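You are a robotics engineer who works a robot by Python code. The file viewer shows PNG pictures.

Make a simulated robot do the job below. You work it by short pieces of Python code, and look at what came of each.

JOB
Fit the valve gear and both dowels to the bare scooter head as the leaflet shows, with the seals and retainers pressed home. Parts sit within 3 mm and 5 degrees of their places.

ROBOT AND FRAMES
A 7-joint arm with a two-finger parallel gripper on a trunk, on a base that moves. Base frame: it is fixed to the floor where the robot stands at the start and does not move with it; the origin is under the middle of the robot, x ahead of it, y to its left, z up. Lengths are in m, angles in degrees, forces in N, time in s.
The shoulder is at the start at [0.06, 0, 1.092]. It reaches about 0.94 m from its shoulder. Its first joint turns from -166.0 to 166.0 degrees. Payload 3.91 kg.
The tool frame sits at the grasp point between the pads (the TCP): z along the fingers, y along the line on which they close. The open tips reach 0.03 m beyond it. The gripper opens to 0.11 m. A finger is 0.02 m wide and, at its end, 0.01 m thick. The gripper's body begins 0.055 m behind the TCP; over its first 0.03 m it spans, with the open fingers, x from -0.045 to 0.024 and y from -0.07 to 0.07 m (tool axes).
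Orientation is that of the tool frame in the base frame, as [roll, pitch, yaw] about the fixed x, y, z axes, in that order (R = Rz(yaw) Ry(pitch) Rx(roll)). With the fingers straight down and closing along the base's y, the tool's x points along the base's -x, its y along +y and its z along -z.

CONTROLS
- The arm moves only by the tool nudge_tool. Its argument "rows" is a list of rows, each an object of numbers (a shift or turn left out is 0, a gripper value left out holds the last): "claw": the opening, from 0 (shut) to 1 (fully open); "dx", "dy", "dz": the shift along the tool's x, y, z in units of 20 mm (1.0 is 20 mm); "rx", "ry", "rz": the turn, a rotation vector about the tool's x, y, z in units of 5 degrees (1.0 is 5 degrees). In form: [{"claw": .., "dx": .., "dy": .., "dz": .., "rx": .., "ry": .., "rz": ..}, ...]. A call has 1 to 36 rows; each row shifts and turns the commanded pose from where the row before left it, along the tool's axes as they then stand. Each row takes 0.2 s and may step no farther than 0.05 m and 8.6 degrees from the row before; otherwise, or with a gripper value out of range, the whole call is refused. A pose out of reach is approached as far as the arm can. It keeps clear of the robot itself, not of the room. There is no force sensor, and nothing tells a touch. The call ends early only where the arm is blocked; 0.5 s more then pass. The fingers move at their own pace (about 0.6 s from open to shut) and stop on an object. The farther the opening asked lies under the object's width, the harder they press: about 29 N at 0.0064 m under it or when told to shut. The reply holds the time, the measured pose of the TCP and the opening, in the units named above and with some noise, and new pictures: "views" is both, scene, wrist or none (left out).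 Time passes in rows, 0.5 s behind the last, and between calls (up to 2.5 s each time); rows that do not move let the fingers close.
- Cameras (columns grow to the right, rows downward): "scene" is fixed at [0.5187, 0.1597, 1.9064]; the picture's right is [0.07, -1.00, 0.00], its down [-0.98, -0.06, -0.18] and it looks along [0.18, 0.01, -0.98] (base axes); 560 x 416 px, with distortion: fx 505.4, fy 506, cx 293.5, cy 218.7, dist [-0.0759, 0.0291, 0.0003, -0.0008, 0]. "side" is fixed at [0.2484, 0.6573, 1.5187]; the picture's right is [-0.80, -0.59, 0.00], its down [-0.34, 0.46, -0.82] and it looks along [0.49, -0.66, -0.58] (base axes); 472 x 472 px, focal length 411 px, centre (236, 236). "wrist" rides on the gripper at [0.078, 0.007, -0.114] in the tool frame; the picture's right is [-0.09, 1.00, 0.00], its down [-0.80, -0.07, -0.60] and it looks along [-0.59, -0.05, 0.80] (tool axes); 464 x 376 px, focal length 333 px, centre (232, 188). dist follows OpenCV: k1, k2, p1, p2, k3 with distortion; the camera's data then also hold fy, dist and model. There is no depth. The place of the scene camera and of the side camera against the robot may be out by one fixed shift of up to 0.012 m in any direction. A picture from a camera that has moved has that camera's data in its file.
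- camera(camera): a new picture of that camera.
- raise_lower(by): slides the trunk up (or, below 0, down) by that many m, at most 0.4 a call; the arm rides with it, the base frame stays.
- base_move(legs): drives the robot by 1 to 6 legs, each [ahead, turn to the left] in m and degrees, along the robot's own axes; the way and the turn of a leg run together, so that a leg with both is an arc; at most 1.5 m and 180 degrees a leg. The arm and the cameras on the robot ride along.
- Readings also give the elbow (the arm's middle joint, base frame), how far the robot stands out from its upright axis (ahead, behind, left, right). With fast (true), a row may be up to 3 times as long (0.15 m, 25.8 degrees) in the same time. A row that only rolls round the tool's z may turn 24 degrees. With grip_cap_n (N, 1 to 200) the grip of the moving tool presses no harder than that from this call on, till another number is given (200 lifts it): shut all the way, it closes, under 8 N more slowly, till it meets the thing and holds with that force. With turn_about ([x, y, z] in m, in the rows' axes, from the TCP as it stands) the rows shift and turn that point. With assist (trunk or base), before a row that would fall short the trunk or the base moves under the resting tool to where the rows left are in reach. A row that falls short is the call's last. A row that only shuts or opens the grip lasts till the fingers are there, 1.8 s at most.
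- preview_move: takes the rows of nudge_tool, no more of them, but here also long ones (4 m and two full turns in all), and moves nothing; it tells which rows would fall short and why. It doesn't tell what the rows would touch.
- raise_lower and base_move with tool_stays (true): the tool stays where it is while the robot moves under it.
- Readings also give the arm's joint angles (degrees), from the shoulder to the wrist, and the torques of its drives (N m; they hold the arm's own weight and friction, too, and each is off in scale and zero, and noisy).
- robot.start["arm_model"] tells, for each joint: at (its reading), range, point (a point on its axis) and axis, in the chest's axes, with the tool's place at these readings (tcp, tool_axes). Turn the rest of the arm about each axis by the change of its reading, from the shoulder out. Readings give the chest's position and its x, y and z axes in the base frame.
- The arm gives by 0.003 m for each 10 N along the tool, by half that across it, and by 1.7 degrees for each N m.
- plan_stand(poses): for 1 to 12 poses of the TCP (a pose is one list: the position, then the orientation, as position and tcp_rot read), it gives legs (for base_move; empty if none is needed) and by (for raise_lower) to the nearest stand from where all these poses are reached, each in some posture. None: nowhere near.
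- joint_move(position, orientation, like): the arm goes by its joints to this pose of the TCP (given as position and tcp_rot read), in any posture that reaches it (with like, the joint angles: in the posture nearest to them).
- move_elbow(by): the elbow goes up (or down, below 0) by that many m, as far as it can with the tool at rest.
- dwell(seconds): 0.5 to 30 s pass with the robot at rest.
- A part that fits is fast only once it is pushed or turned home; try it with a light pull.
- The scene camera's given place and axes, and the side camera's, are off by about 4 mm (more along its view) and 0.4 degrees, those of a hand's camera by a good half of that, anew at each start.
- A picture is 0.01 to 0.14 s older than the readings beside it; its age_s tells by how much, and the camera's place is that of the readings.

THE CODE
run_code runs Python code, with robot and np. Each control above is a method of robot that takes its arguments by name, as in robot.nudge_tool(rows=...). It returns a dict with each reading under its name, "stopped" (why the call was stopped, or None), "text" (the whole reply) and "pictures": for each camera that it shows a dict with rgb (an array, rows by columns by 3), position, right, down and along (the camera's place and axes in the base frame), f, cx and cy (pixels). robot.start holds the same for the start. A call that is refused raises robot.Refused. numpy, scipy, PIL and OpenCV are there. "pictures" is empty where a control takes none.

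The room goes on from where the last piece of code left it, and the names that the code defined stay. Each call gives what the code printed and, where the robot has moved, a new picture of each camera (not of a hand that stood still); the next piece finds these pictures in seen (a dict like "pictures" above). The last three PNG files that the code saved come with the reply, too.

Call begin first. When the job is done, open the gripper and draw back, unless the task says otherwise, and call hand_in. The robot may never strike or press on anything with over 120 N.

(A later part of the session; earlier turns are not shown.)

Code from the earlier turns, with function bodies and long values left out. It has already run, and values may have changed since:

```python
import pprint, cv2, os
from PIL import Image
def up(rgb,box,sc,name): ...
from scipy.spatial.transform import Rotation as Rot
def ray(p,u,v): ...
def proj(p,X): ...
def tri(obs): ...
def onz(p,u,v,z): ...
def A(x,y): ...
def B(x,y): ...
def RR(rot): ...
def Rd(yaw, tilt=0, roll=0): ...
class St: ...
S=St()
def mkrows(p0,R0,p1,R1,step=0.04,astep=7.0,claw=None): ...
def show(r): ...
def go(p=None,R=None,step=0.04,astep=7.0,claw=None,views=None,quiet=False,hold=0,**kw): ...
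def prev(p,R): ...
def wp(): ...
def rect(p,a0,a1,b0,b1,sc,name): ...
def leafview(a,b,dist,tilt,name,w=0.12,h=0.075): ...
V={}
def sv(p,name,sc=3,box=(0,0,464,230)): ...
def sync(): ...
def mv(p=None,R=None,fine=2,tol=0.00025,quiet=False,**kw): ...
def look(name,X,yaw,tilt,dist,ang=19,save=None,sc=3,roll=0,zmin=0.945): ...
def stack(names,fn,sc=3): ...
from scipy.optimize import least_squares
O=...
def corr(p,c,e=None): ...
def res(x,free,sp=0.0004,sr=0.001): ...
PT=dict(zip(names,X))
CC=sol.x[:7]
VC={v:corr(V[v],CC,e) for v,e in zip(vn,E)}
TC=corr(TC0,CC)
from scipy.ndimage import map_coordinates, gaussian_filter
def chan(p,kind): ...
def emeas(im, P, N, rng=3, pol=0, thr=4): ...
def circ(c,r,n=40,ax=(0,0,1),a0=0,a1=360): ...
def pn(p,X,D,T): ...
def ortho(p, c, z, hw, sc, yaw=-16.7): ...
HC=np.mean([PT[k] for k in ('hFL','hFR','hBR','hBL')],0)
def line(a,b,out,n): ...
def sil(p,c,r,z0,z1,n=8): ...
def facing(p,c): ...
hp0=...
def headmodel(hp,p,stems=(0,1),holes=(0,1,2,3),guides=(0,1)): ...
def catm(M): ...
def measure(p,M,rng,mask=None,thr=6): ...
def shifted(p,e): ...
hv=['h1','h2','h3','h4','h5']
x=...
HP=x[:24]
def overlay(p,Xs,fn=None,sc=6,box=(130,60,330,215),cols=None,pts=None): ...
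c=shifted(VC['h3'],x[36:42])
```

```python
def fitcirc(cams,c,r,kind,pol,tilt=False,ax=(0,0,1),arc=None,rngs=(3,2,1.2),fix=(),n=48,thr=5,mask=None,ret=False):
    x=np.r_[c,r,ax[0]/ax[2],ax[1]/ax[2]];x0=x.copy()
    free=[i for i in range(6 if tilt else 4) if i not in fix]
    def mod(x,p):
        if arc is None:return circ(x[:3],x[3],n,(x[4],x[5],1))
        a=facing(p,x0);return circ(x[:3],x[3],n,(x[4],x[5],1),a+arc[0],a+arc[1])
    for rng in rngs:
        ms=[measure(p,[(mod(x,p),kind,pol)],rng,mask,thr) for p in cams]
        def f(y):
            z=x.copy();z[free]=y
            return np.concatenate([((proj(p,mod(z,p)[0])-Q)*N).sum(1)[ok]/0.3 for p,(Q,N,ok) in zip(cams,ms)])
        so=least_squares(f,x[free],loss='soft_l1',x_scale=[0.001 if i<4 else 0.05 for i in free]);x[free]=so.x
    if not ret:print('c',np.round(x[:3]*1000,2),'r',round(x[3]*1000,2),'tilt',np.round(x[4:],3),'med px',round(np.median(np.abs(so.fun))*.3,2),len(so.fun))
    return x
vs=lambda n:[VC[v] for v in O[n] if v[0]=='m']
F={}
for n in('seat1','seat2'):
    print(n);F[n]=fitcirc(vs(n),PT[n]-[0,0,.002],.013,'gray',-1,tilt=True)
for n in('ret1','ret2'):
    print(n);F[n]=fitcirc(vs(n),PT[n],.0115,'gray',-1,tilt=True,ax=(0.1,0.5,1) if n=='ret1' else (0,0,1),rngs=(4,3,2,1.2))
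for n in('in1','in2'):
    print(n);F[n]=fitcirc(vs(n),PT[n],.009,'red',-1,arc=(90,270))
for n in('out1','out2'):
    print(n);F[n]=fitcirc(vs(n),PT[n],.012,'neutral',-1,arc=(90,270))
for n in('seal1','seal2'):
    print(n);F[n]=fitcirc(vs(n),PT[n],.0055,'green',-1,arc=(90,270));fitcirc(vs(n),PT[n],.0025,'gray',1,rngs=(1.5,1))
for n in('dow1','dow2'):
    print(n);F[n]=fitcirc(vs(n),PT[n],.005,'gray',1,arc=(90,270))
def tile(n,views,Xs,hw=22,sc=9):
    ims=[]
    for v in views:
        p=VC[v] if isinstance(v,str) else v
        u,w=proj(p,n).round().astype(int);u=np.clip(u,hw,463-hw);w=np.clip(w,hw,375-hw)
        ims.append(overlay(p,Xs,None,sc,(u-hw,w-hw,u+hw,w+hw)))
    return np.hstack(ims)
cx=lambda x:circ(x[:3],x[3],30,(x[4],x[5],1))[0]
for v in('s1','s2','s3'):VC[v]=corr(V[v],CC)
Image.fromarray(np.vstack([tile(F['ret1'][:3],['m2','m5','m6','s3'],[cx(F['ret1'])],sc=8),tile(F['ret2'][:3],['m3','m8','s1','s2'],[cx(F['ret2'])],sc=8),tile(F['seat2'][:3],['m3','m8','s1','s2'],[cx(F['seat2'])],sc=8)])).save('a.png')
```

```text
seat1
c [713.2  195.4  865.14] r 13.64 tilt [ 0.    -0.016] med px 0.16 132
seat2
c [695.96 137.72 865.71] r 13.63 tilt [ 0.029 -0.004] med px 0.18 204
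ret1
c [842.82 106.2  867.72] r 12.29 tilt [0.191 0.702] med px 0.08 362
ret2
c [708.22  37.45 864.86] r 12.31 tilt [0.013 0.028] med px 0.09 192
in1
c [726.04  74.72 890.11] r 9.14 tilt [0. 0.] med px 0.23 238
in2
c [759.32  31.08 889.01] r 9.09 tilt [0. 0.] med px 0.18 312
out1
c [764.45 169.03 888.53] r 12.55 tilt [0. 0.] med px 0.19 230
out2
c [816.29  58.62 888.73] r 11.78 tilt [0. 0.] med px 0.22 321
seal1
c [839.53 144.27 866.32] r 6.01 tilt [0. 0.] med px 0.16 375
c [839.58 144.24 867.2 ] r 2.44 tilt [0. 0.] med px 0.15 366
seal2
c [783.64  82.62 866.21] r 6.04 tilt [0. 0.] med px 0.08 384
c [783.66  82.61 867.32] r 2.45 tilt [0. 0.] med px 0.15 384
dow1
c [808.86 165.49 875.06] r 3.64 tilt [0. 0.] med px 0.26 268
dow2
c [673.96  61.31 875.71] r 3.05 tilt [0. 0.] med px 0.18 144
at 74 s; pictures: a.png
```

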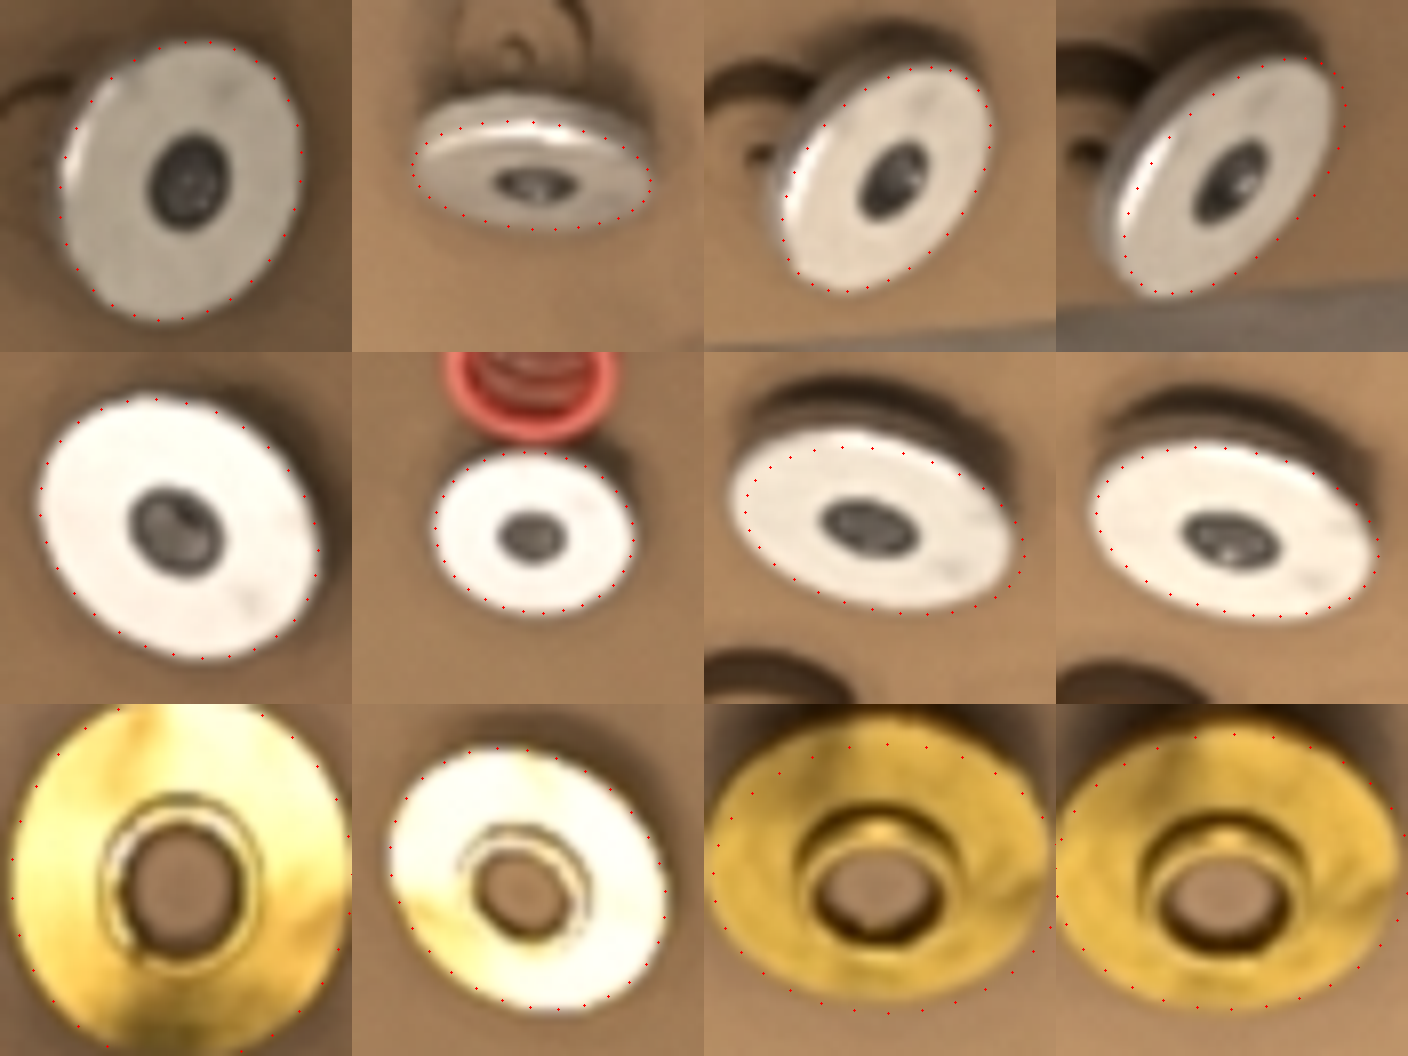

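```python
def soft(k=0.5):
    r=S.last;S.p=S.p+k*(np.array(r['position'])-S.p)
    S.R=Rot.from_rotvec(k*Rot.from_matrix(RR(r['tcp_rot'])@S.R.T).as_rotvec()).as_matrix()@S.R
def mv(p=None,R=None,quiet=False,k=0.5,fine=0,hold=2,**kw):
    p=S.p.copy() if p is None else np.array(p,float);R=S.R.copy() if R is None else R
    soft(k); r=go(p,R,quiet=True,hold=hold,**kw)
    if not quiet:show(r)
    if np.linalg.norm(np.array(r['position'])-p)>0.006:
        print(r['text']);sync();raise RuntimeError('short')
    return r
def rel(d,step=0.01,quiet=False,hold=2,**kw): return go(S.p+np.array(d,float),step=step,quiet=quiet,hold=hold,**kw)
def snap(n=3):
    S.last=robot.dwell(seconds=0.5)
    ps=[wp() for i in range(n)];p=corr(ps[-1],CC)
    p['rgb']=np.mean([q['rgb'].astype(float) for q in ps],0).round().astype(np.uint8);return p
def tc(p): q=dict(TC);q['rgb']=p['rgb'];return q
MT=np.stack([TC['right'],TC['down'],TC['along']],1)
def toolpose(p):
    R=np.stack([p['right'],p['down'],p['along']],1)@MT.T;return p['position']-R@TC['position'],R
def grip(w,hold=4,**kw): return go(claw=w/0.11,hold=hold,**kw)
Y0=-16.7
mv([.7132,.1954,.96],Rd(Y0),claw=0.042/.11)
mv([.7132,.1954,.906],step=0.02)
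p=snap();t,R=toolpose(p);print(t)
x=fitcirc([p],F['seat1'][:3],.0136,'gold',-1,rngs=(5,3,1.5));print('in tool',R.T@(x[:3]-t))
x=fitcirc([p],F['seat1'][:3],.0136,'gold',-1,fix=(2,),rngs=(5,3,1.5));print('in tool',R.T@(x[:3]-t))
overlay(p,[cx(x)],'a.png');
```

```text
t 75.4 pos [0.7131 0.1941 0.9581] err mm [-0.1 -1.3 -1.9] rot err [-0.   0.   0.2] open 0.0417 stop None
t 76.7 pos [0.7131 0.193  0.9047] err mm [-0.1 -2.4 -1.3] rot err [-0.   0.   0.2] open 0.0417 stop None
[0.7135 0.1952 0.905 ]
c [ 645.9   220.1  1010.36] r 0.8 tilt [0. 0.] med px 0.12 48
in tool [ 0.072   0.0046 -0.1052]
c [712.69 196.5  865.14] r 13.58 tilt [0. 0.] med px 0.12 48
in tool [0.001  0.0011 0.0399]
at 77 s; pictures: scene, wrist, side, a.png
```

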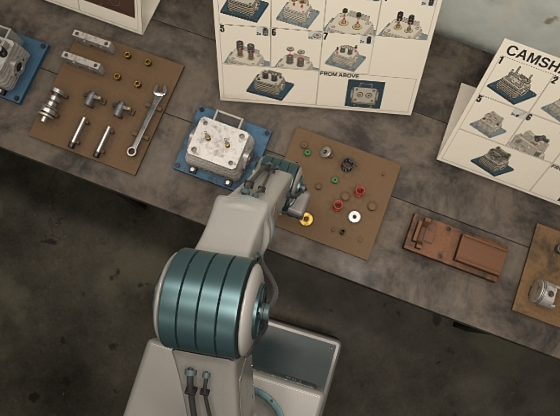

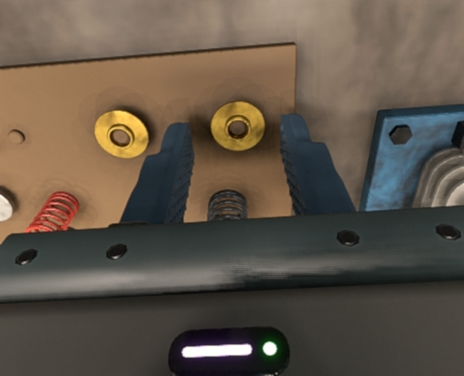

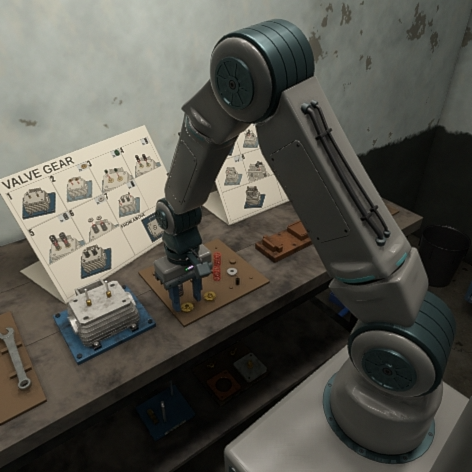

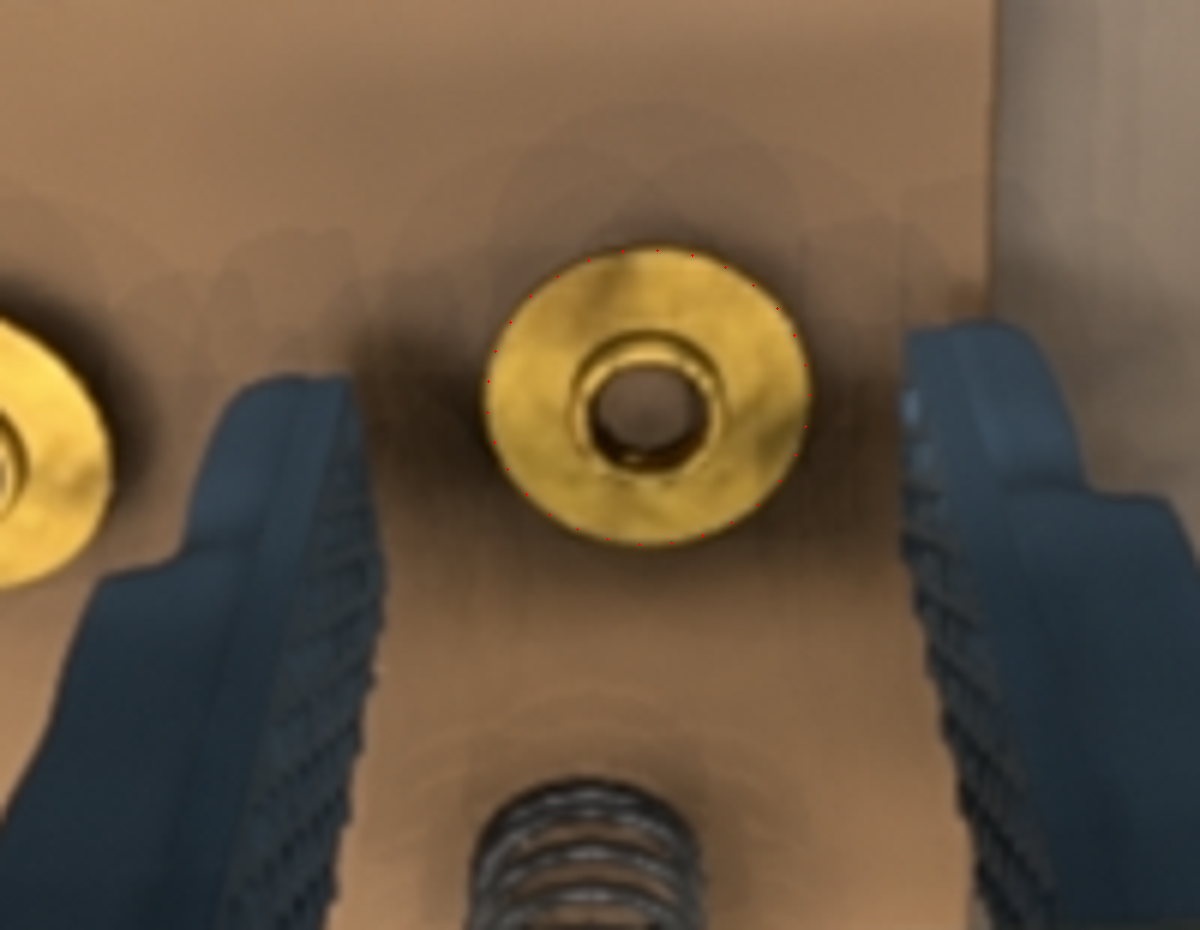

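```python
def intool(p,c,r,kind,pol,fix=(3,),rngs=(5,3,1.5),arc=None,ax=(0,0,-1),tilt=False,quiet=True,**kw):
    # circle in the tool frame
    q=tc(p);Rf=np.diag([-1.,1,-1]);q2=dict(q)
    for k in('position','right','down','along'):q2[k]=Rf@q[k]
    x=fitcirc([q2],Rf@np.array(c),r,kind,pol,fix=fix,rngs=rngs,arc=arc,tilt=tilt,ret=quiet,**kw)
    x[:3]=Rf@x[:3];x[5]*=-1;return x
def tmove(d,**kw): return rel(S.R@np.array(d,float),**kw)
def cxt(x,n=30):return circ(x[:3],x[3],n,(x[4],x[5],1))[0]
x=intool(p,[.001,.001,.04],.0136,'gold',-1);print(x*1000)
tmove([x[0],x[1],0]);tmove([0,0,0.0398-0.0268],step=0.005)
p=snap();x=intool(p,[0,0,.0268],.0136,'gold',-1);print(x*1000,toolpose(p)[0])
overlay(tc(p),[cxt(x)],'a.png');
```

```text
[ 1.0273  1.0798 39.8925 13.6     0.     -0.    ]
t 77.8 pos [0.713  0.197  0.9057] err mm [ 0.5  0.3 -0.3] rot err [-0.1  0.   0.2] open 0.0417 stop None
t 78.9 pos [0.7135 0.1969 0.893 ] err mm [1.  0.2 0. ] rot err [-0.1  0.   0.2] open 0.0417 stop None
[ 0.6975 -1.5888 27.8026 13.6     0.     -0.    ] [0.7137 0.1962 0.8937]
at 79 s; pictures: scene, wrist, side, a.png
```

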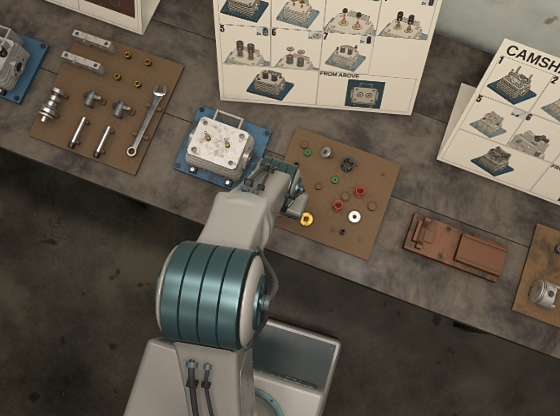

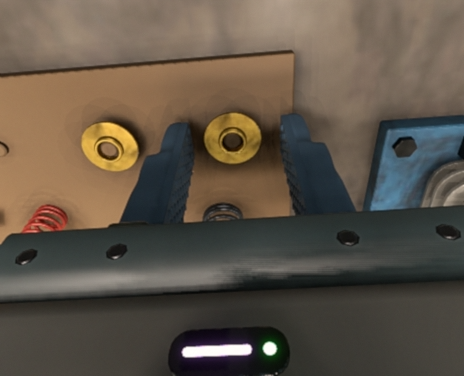

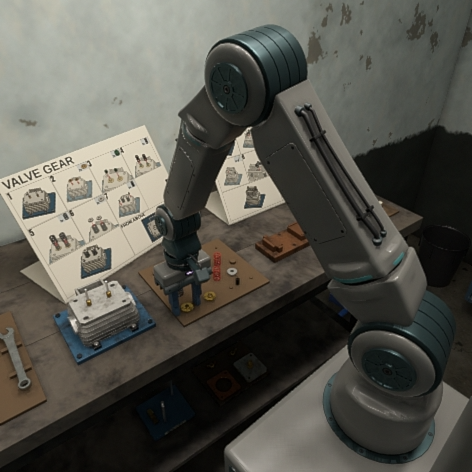

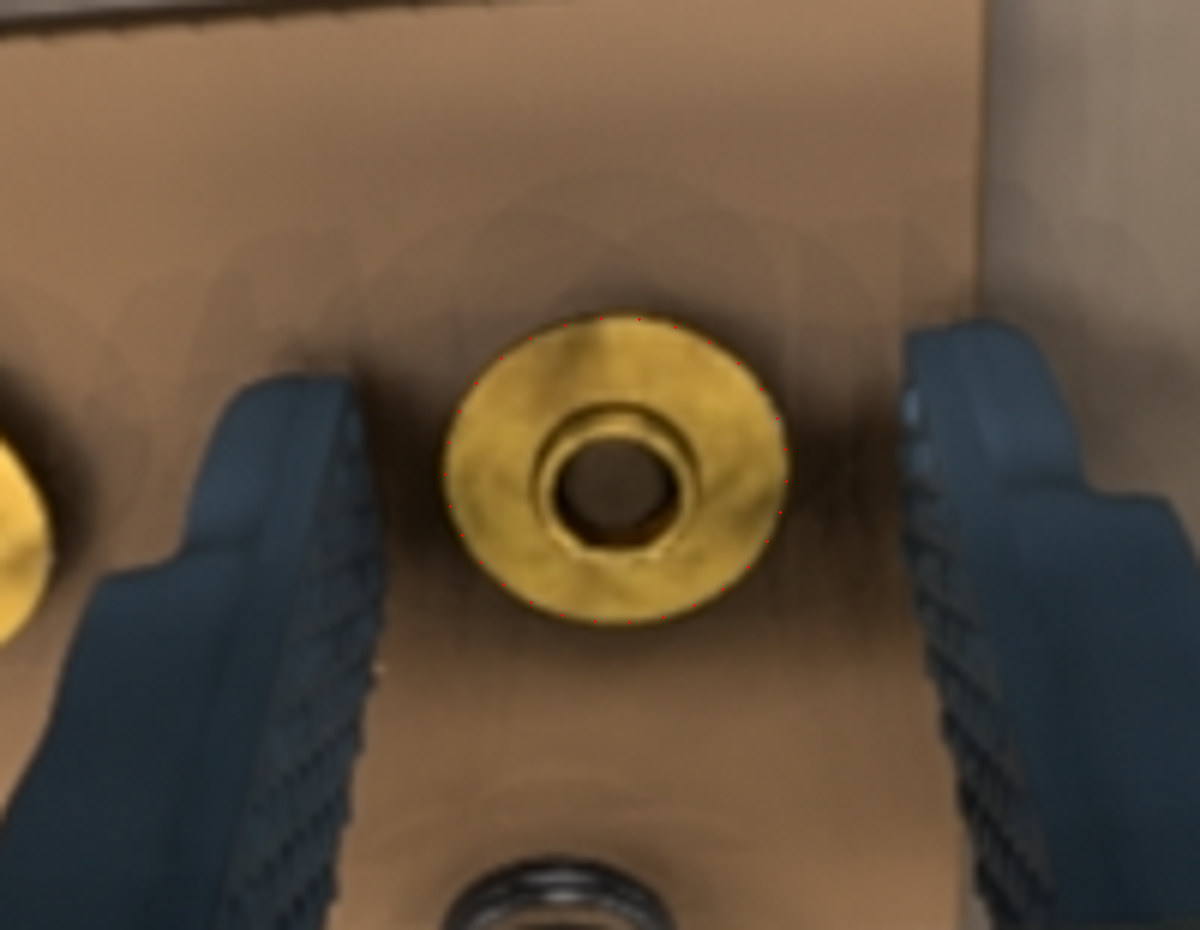

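```python
def meas_seat(z=None):
    p=snap(2);x=intool(p,[0,0,.0275],.0136,'gold',-1,rngs=(6,3,1.5));return x,p
cum=np.zeros(3)
for d in [(0,0,0),(0,-.5,0),(0,-.5,0),(0,-.5,0),(0,-.5,0),(0,-.5,0),(0,-.5,0),(0,.5,0),(0,.5,0),(0,.5,0),(0,.5,0),(.5,0,0),(.5,0,0),(.5,0,0),(.5,0,0),(-.5,0,0),(-.5,0,0),(-.5,0,0),(0,0,0)]:
    cum+=d;tmove(np.array(d)/1000,quiet=True);x,p=meas_seat()
    print(cum,np.round(x[:3]*1000,2),'sum',np.round(x[:3]*1000+cum,2),'read',np.round(S.R.T@(np.array(S.last['position'])-S.p)*1000,1),np.round(S.R.T@(toolpose(p)[0]-S.p)*1000,1))
```

```text
[0. 0. 0.] [ 0.69 -1.6  27.84] sum [ 0.69 -1.6  27.84] read [-1.   0.5  0. ] [-1.3 -0.2 -0.7]
[ 0.  -0.5  0. ] [ 1.11 -0.76 27.67] sum [ 1.11 -1.26 27.67] read [-2.4  0.9  0.1] [-0.7  0.5  1.1]
[ 0. -1.  0.] [ 1.42  0.09 27.67] sum [ 1.42 -0.91 27.67] read [-1.8 -1.  -0.9] [-2.6 -0.2  0.7]
[ 0.  -1.5  0. ] [ 0.62  0.32 27.44] sum [ 0.62 -1.18 27.44] read [-1.  0.  1.] [-0.8  0.8  0.7]
[ 0. -2.  0.] [ 0.58  0.36 27.53] sum [ 0.58 -1.64 27.53] read [-1.   0.5  1. ] [-0.8  1.3  0.7]
[ 0.  -2.5  0. ] [ 0.09  1.45 27.32] sum [ 0.09 -1.05 27.32] read [-1.8 -1.5 -0.2] [-1.5  0.3  0.9]
[ 0. -3.  0.] [-0.03  1.47 27.49] sum [-0.03 -1.53 27.49] read [-1.8 -1.  -0.2] [-1.4  0.8  0.9]
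[ 0.  -2.5  0. ] [ 0.09  1.48 27.3 ] sum [ 0.09 -1.02 27.3 ] read [-1.8 -1.5 -0.2] [-1.5  0.3  0.9]
[ 0. -2.  0.] [ 0.13  1.48 27.18] sum [ 0.13 -0.52 27.18] read [-1.8 -2.  -0.2] [-1.4 -0.2  0.9]
[ 0.  -1.5  0. ] [ 0.7   0.1  27.18] sum [ 0.7  -1.4  27.18] read [ 0.4 -0.3  1. ] [-2.   1.1  0.1]
[ 0. -1.  0.] [ 0.69  0.09 27.22] sum [ 0.69 -0.91 27.22] read [ 0.4 -0.8  1. ] [-1.9  0.6  0.1]
[ 0.5 -1.   0. ] [-0.27  0.36 27.26] sum [ 0.23 -0.64 27.26] read [-0.7 -0.9 -0.4] [-1.  -0.8  0.6]
[ 1. -1.  0.] [-1.11  0.61 27.13] sum [-0.11 -0.39 27.13] read [-0.4 -1.4  0.8] [-0.1 -0.6  0.1]
[ 1.5 -1.   0. ] [-1.14  0.6  27.21] sum [ 0.36 -0.4  27.21] read [-0.9 -1.4  0.9] [-0.6 -0.6  0.1]
[ 2. -1.  0.] [-2.48 -0.08 27.3 ] sum [-0.48 -1.08 27.3 ] read [ 0.2 -0.4  0.1] [-0.6  1.   0.9]
[ 1.5 -1.   0. ] [-0.9   0.38 26.69] sum [ 0.6  -0.62 26.69] read [-0.1 -0.7  0. ] [-1.5 -1.1  0.6]
[ 1. -1.  0.] [-0.98  0.42 26.86] sum [ 0.02 -0.58 26.86] read [ 0.4 -0.7 -0.1] [-1.  -1.1  0.6]
[ 0.5 -1.   0. ] [-0.88  0.41 26.65] sum [-0.38 -0.59 26.65] read [ 0.9 -0.7 -0.1] [-0.6 -1.1  0.6]
[ 0.5 -1.   0. ] [-1.06  0.42 26.95] sum [-0.56 -0.58 26.95] read [ 0.9 -0.7 -0.1] [-0.6 -1.1  0.6]
at 102 s; pictures: scene, wrist, side
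```

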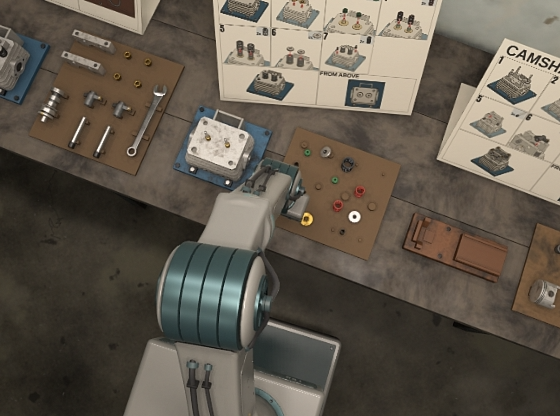

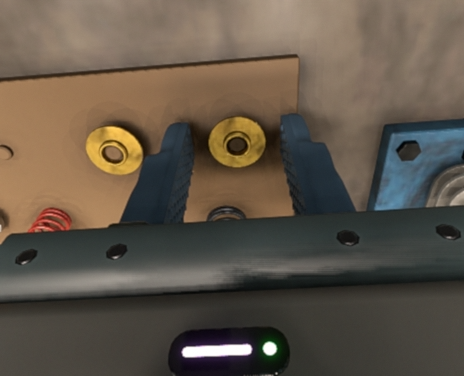

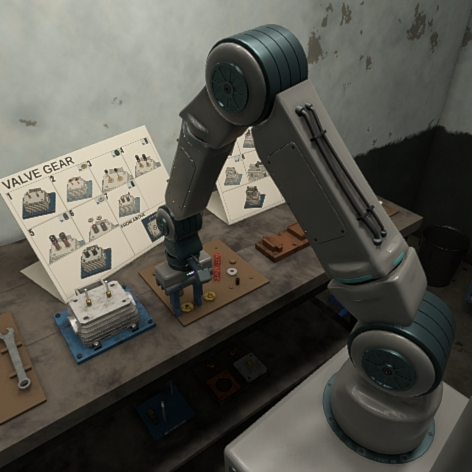

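```python
tmove([-.0006,0.0002,0.0002]);x,p=meas_seat();print(x*1000)
grip(0.031,hold=2);r=grip(0.018,grip_cap_n=20)
x,p=meas_seat();print(x*1000)
rel([0,0,.012],step=.004);rel([0,0,.04],step=.02)
p=snap();x=intool(p,[0,0,.027],.0136,'gold',-1,tilt=True);print(x*1000);x=intool(p,[0,0,.027],.0136,'gold',-1);print(x*1000)
overlay(tc(p),[cxt(x)],'a.png');
```

```text
t 103.0 pos [0.7128 0.1954 0.8914] err mm [ 0.4 -0.5 -1.4] rot err [-0.1  0.   0.2] open 0.0417 stop None
[-0.0904 -0.0303 26.8546 13.6     0.     -0.    ]
t 104.5 pos [0.7128 0.1955 0.8913] err mm [ 0.4 -0.4 -1.5] rot err [-0.1  0.   0.2] open 0.031 stop None
t 105.9 pos [0.7129 0.1955 0.8913] err mm [ 0.5 -0.4 -1.5] rot err [-0.1  0.   0.2] open 0.0258 stop None
[-0.033  -0.0083 26.8104 13.6     0.     -0.    ]
t 107.8 pos [0.7127 0.1956 0.9042] err mm [ 0.3 -0.3 -0.6] rot err [-0.1  0.   0.2] open 0.0258 stop None
t 108.8 pos [0.7125 0.1956 0.9438] err mm [ 0.1 -0.3 -1. ] rot err [-0.1  0.   0.2] open 0.0258 stop None
[ -1.8063  -0.1559  30.1334  13.6    -45.6009 -30.0746]
[-0.808  -0.0793 28.1746 13.6     0.     -0.    ]
at 109 s; pictures: scene, wrist, side, a.png
```

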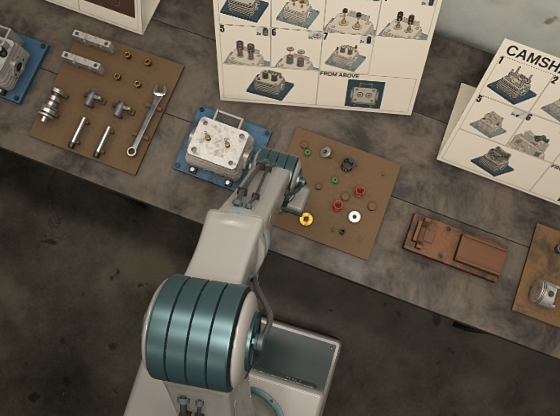

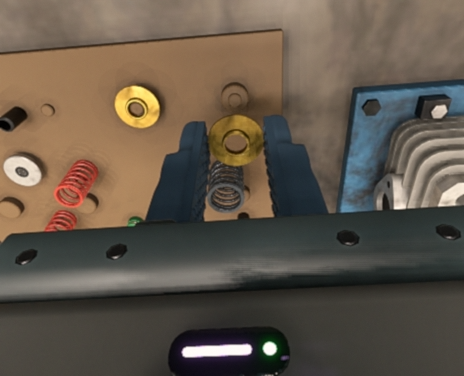

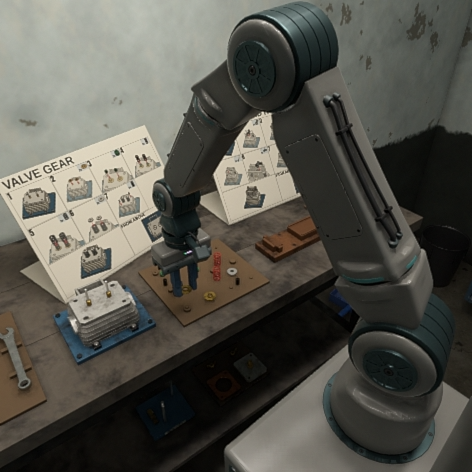

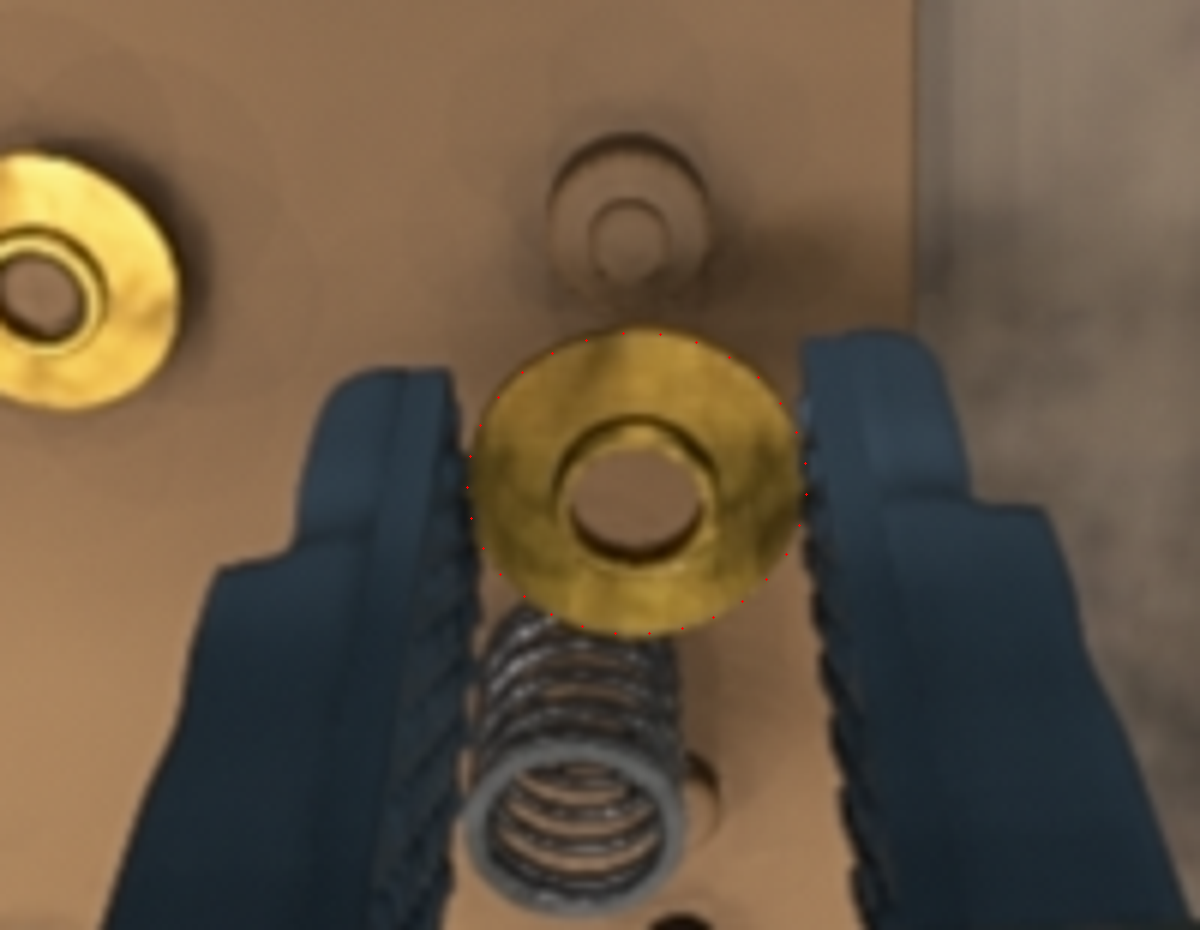

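```python
def occl(w,part=None):
    m=np.ones((376,464),np.uint8)
    def hull(X):
        cv2.fillConvexPoly(m,cv2.convexHull(np.round(proj(TC,np.array(X))).astype(np.int32)),0)
    for sg in(1,-1):
        hull([(a,sg*(w/2+b),z) for a in(-.0105,.0105) for b in(-.0005,.0105) for z in(.0305,.01)])
        hull([(a,sg*(w/2+b),z) for a in(-.012,.012) for b in(-.0005,.0165) for z in(.0155,-.04)])
    if part is not None:
        c,r,z0,z1=part;hull(np.vstack([circ([c[0],c[1],z],r,20)[0] for z in(z0,z1)]))
    return cv2.erode(m,np.ones((5,5),np.uint8))>0
HS=dict(stems=(0,1),holes=(0,1,2,3),guides=(0,1))
STEM=[np.r_[HP[18:20],.9585],np.r_[HP[20:22],.9585]];DECK=HP[12]
TALL=[] # (centre xy, radius, z0, z1) of things on the head that hide edges
def locate(p,mask,rngs=(5,3,1.5,1.2),verbose=True):
    e=np.zeros(6);mask=mask.copy().astype(np.uint8)
    for c,r,z0,z1 in TALL:
        cv2.fillConvexPoly(mask,cv2.convexHull(np.round(proj(p,np.vstack([circ([c[0],c[1],z],r+.002,20)[0] for z in(z0,z1)]))).astype(np.int32)),0)
    mask=mask>0
    for rng in rngs:
        c=shifted(p,e);M=headmodel(HP,c,**HS);Q,N,ok=measure(c,M,rng,mask,8);X=catm(M)[0]
        f=lambda e:np.r_[((proj(shifted(p,e),X)-Q)*N).sum(1)[ok]/0.5,e[:3]/.0008,e[3:]/.0015]
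        so=least_squares(f,e,loss='cauchy' if rng<2 else 'soft_l1',x_scale=.001);e=so.x
    if verbose:print('  loc: n',ok.sum(),'med px',round(np.median(np.abs(so.fun[:-6]))*.5,2),'shift',np.round(e[:3]*1000,1),np.round(np.degrees(e[3:]),2))
    q=shifted(p,e);q['used']=X[ok];return q
def where(part,mask,target,verbose=True,n=2):
    p=locate(snap(n),mask,verbose=verbose);t,R=toolpose(p);X=t+R@np.array(part)
    d=X-np.array(target);print('part - target mm',np.round(d*1000,2),'tool tilt',np.round(np.degrees(R[:2,2]),2));return d,p
held=intool(p,[-.0001,0,.0268],.0136,'gold',-1,fix=(2,));print(held*1000)
mask=occl(.026,(held,.014,.024,.029))
rel([0,0,.075],step=.03);mv([*STEM[0][:2],1.015])
d,p=where(held[:3],mask,STEM[0])
overlay(p,[p['used'],STEM[0]],'a.png',5,(100,0,380,200));
```

```text
[-0.0604 -0.0297 26.8    13.4714  0.     -0.    ]
t 110.4 pos [0.7136 0.1965 1.0192] err mm [ 1.2  0.6 -0.6] rot err [ 0.1 -0.   0.1] open 0.0258 stop None
t 111.9 pos [0.8369 0.3463 1.0141] err mm [-0.7 -0.6 -0.9] rot err [ 0.1 -0.1  0.1] open 0.0258 stop None
  loc: n 220 med px 0.17 shift [-0.5  0.2  0.1] [ 0.02  0.02 -0.03]
part - target mm [-0.44  0.7  28.64] tool tilt [ 0.13 -0.01]
at 112 s; pictures: scene, wrist, side, a.png
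```

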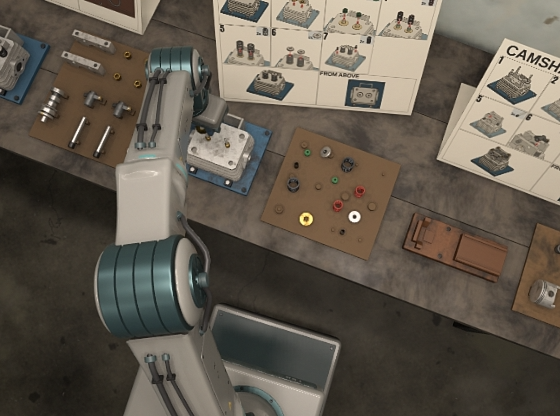

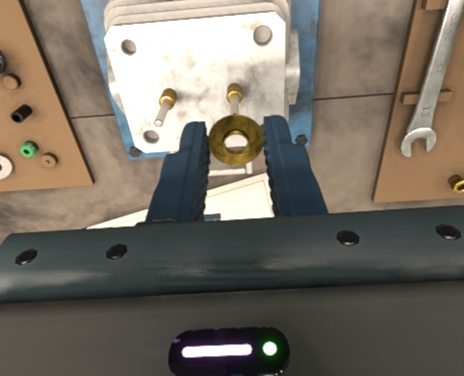

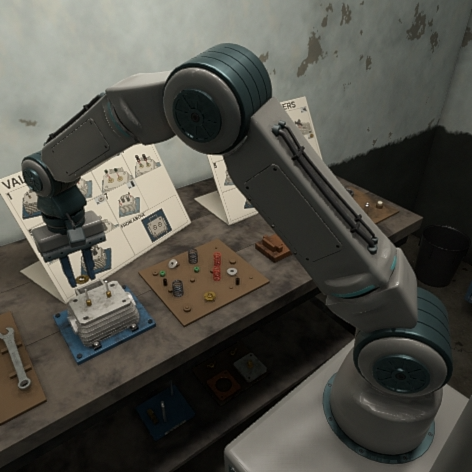

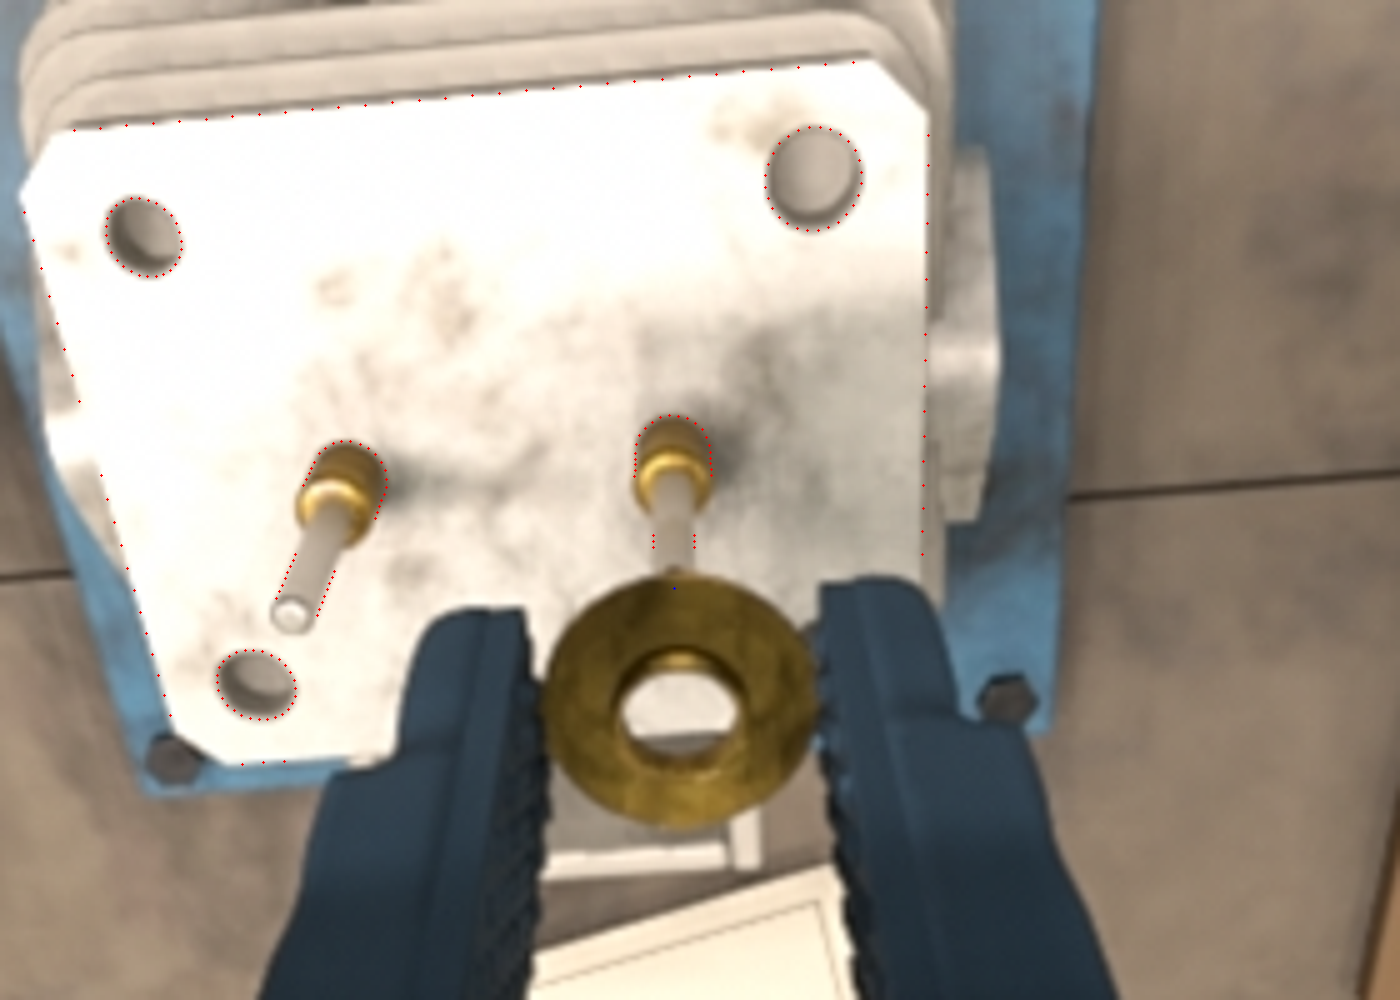

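```python
rel([-d[0],-d[1],-0.020],step=.008)
d,p=where(held[:3],mask,STEM[0])
rel([-d[0]*.7,-d[1]*.7,-d[2]-0.002],step=.004)
d,p=where(held[:3],mask,STEM[0])
overlay(p,[p['used'],circ(STEM[0],.0025,16)[0]],'a.png',5,(100,0,380,200));
```

```text
t 113.4 pos [0.8377 0.3461 0.9934] err mm [-0.4 -0.  -1.6] rot err [ 0.1 -0.1  0.1] open 0.0258 stop None
  loc: n 212 med px 0.17 shift [-0.8 -0.  -0.3] [0.01 0.01 0.04]
part - target mm [ 0.08 -0.82  9.  ] tool tilt [0.12 0.  ]
t 115.0 pos [0.8376 0.3454 0.9833] err mm [-0.4 -1.3 -0.7] rot err [ 0.1 -0.1  0.1] open 0.0258 stop None
  loc: n 211 med px 0.17 shift [-0.2 -0.3 -0.9] [-0.01  0.   -0.02]
part - target mm [ 0.65 -0.68 -0.87] tool tilt [0.14 0.01]
at 116 s; pictures: scene, wrist, side, a.png
```

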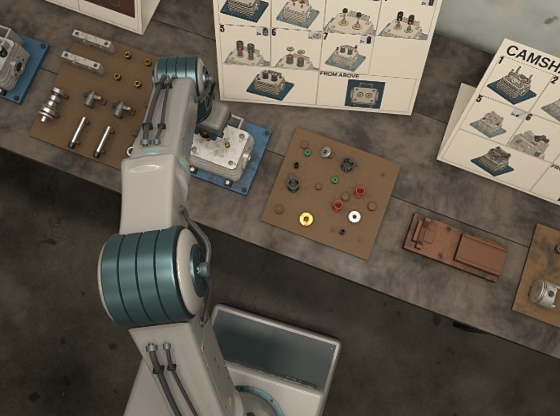

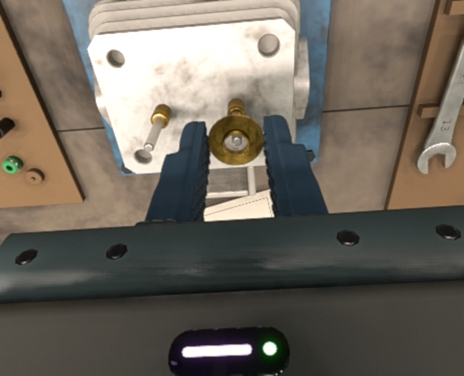

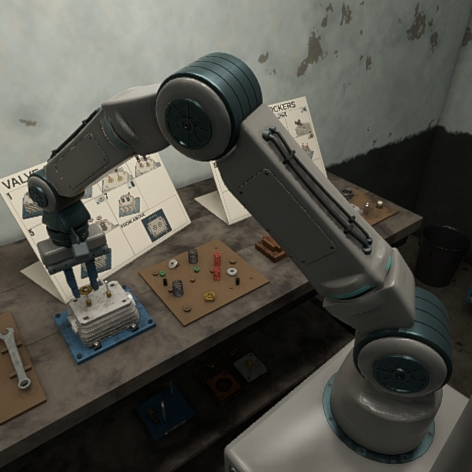

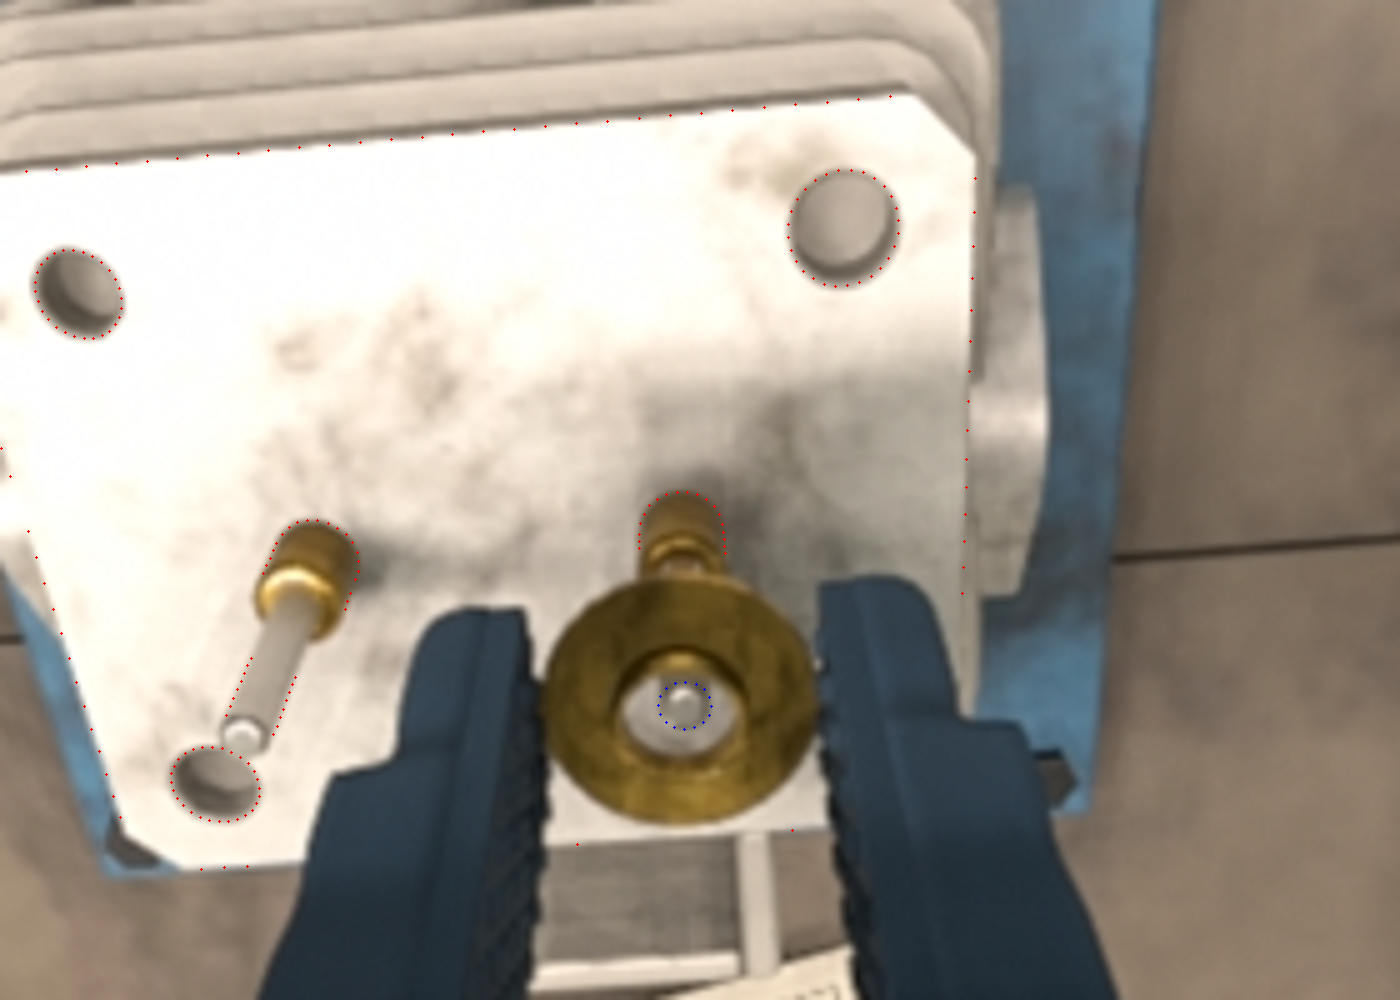

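```python
def align(part,mask,T,tol=.00035,n=7,gain=.7,ztol=.0012):
    for i in range(n):
        d,p=where(part,mask,T,verbose=False)
        if np.linalg.norm(d[:2])<tol and abs(d[2])<ztol:break
        if i<n-1: rel(-d*np.array([gain,gain,gain if abs(d[2])>.0005 else 0]),quiet=True)
    return d,p
rel([-d[0]*.7,-d[1]*.7,-0.023],step=.005)
T=np.r_[STEM[0][:2],0.9335]
d,p=align(held[:3],mask,T)
x=intool(p,held[:3],held[3],'gold',-1,fix=(2,3),tilt=True);print(x*1000)
overlay(p,[p['used']],'a.png',5,(100,0,380,200));
```

```text
t 117.0 pos [0.8365 0.347  0.9626] err mm [-1.1 -0.2  1.6] rot err [ 0.1 -0.1  0.1] open 0.0258 stop None
part - target mm [-0.51  0.9   1.3 ] tool tilt [ 0.14 -0.02]
part - target mm [-0.23 -0.26 -0.29] tool tilt [ 0.17 -0.07]
[ 0.4033  0.0148 26.8    13.4714  4.478   8.4611]
at 119 s; pictures: scene, wrist, side, a.png
```

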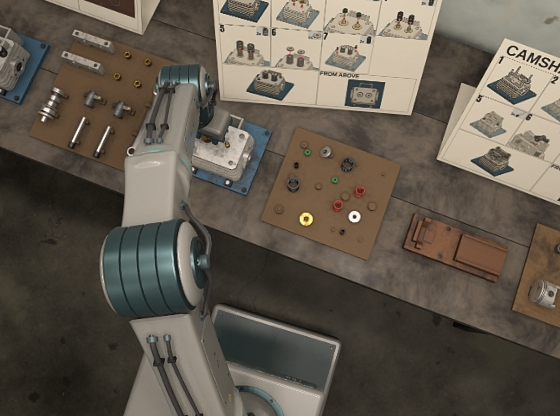

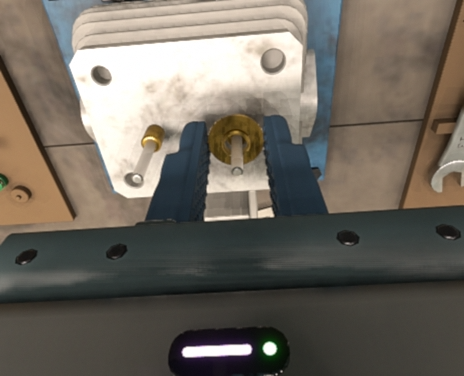

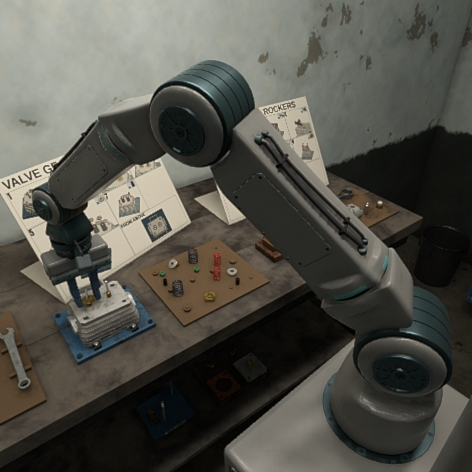

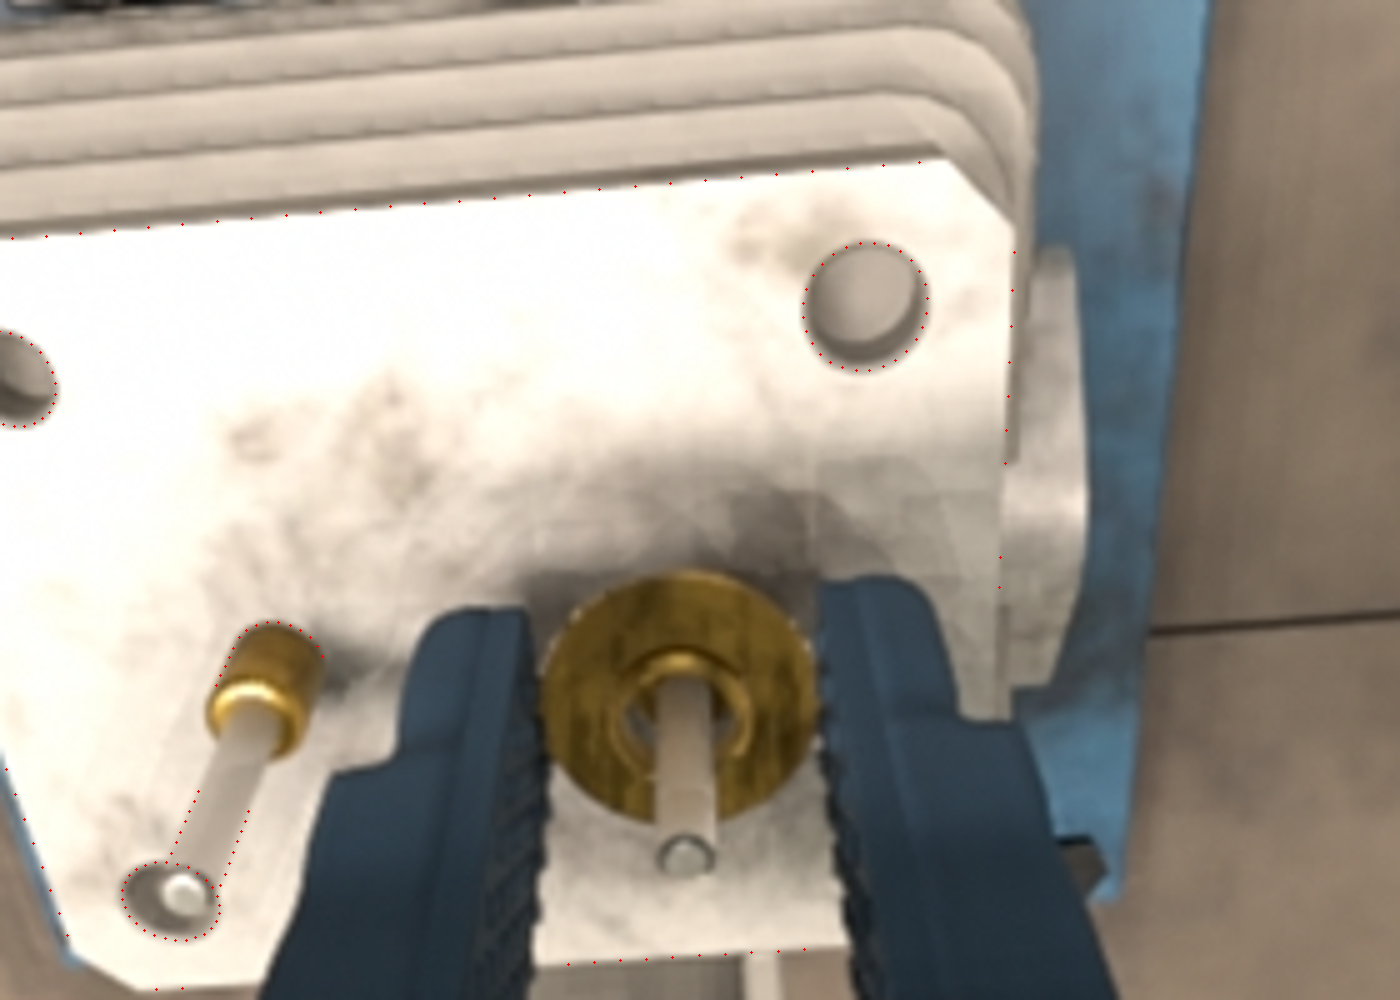

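```python
ims=[]
for i in range(4):
    rel([-d[0]*.5,-d[1]*.5,-0.003],quiet=True)
    d,p=where(held[:3],mask,np.r_[STEM[0][:2],DECK],verbose=False)
    x=intool(p,held[:3],held[3],'gold',-1,fix=(2,3),tilt=True);print(x*1000)
    ims.append(overlay(tc(p),[cxt(held)],None,6,(185,100,285,190)))
    if np.linalg.norm(x[:2]-held[:2])>.0012:break
Image.fromarray(np.hstack(ims[-2:])).save('a.png')
```

```text
part - target mm [-0.15 -0.01 12.77] tool tilt [ 0.15 -0.05]
[ 0.3218 -0.01   26.8    13.4714 32.3738  1.3951]
part - target mm [-0.11  0.13  9.56] tool tilt [ 0.15 -0.04]
[ 0.3155  0.0357 26.8    13.4714 34.5765 11.709 ]
part - target mm [-0.14  0.35  6.46] tool tilt [ 0.1  -0.03]
[ 0.1873  0.0593 26.8    13.4714 45.4068  3.1299]
part - target mm [-0.26 -0.02  5.44] tool tilt [ 0.19 -0.04]
[ 0.1323  0.0288 26.8    13.4714 43.6652 -5.233 ]
at 124 s; pictures: scene, wrist, side, a.png
```

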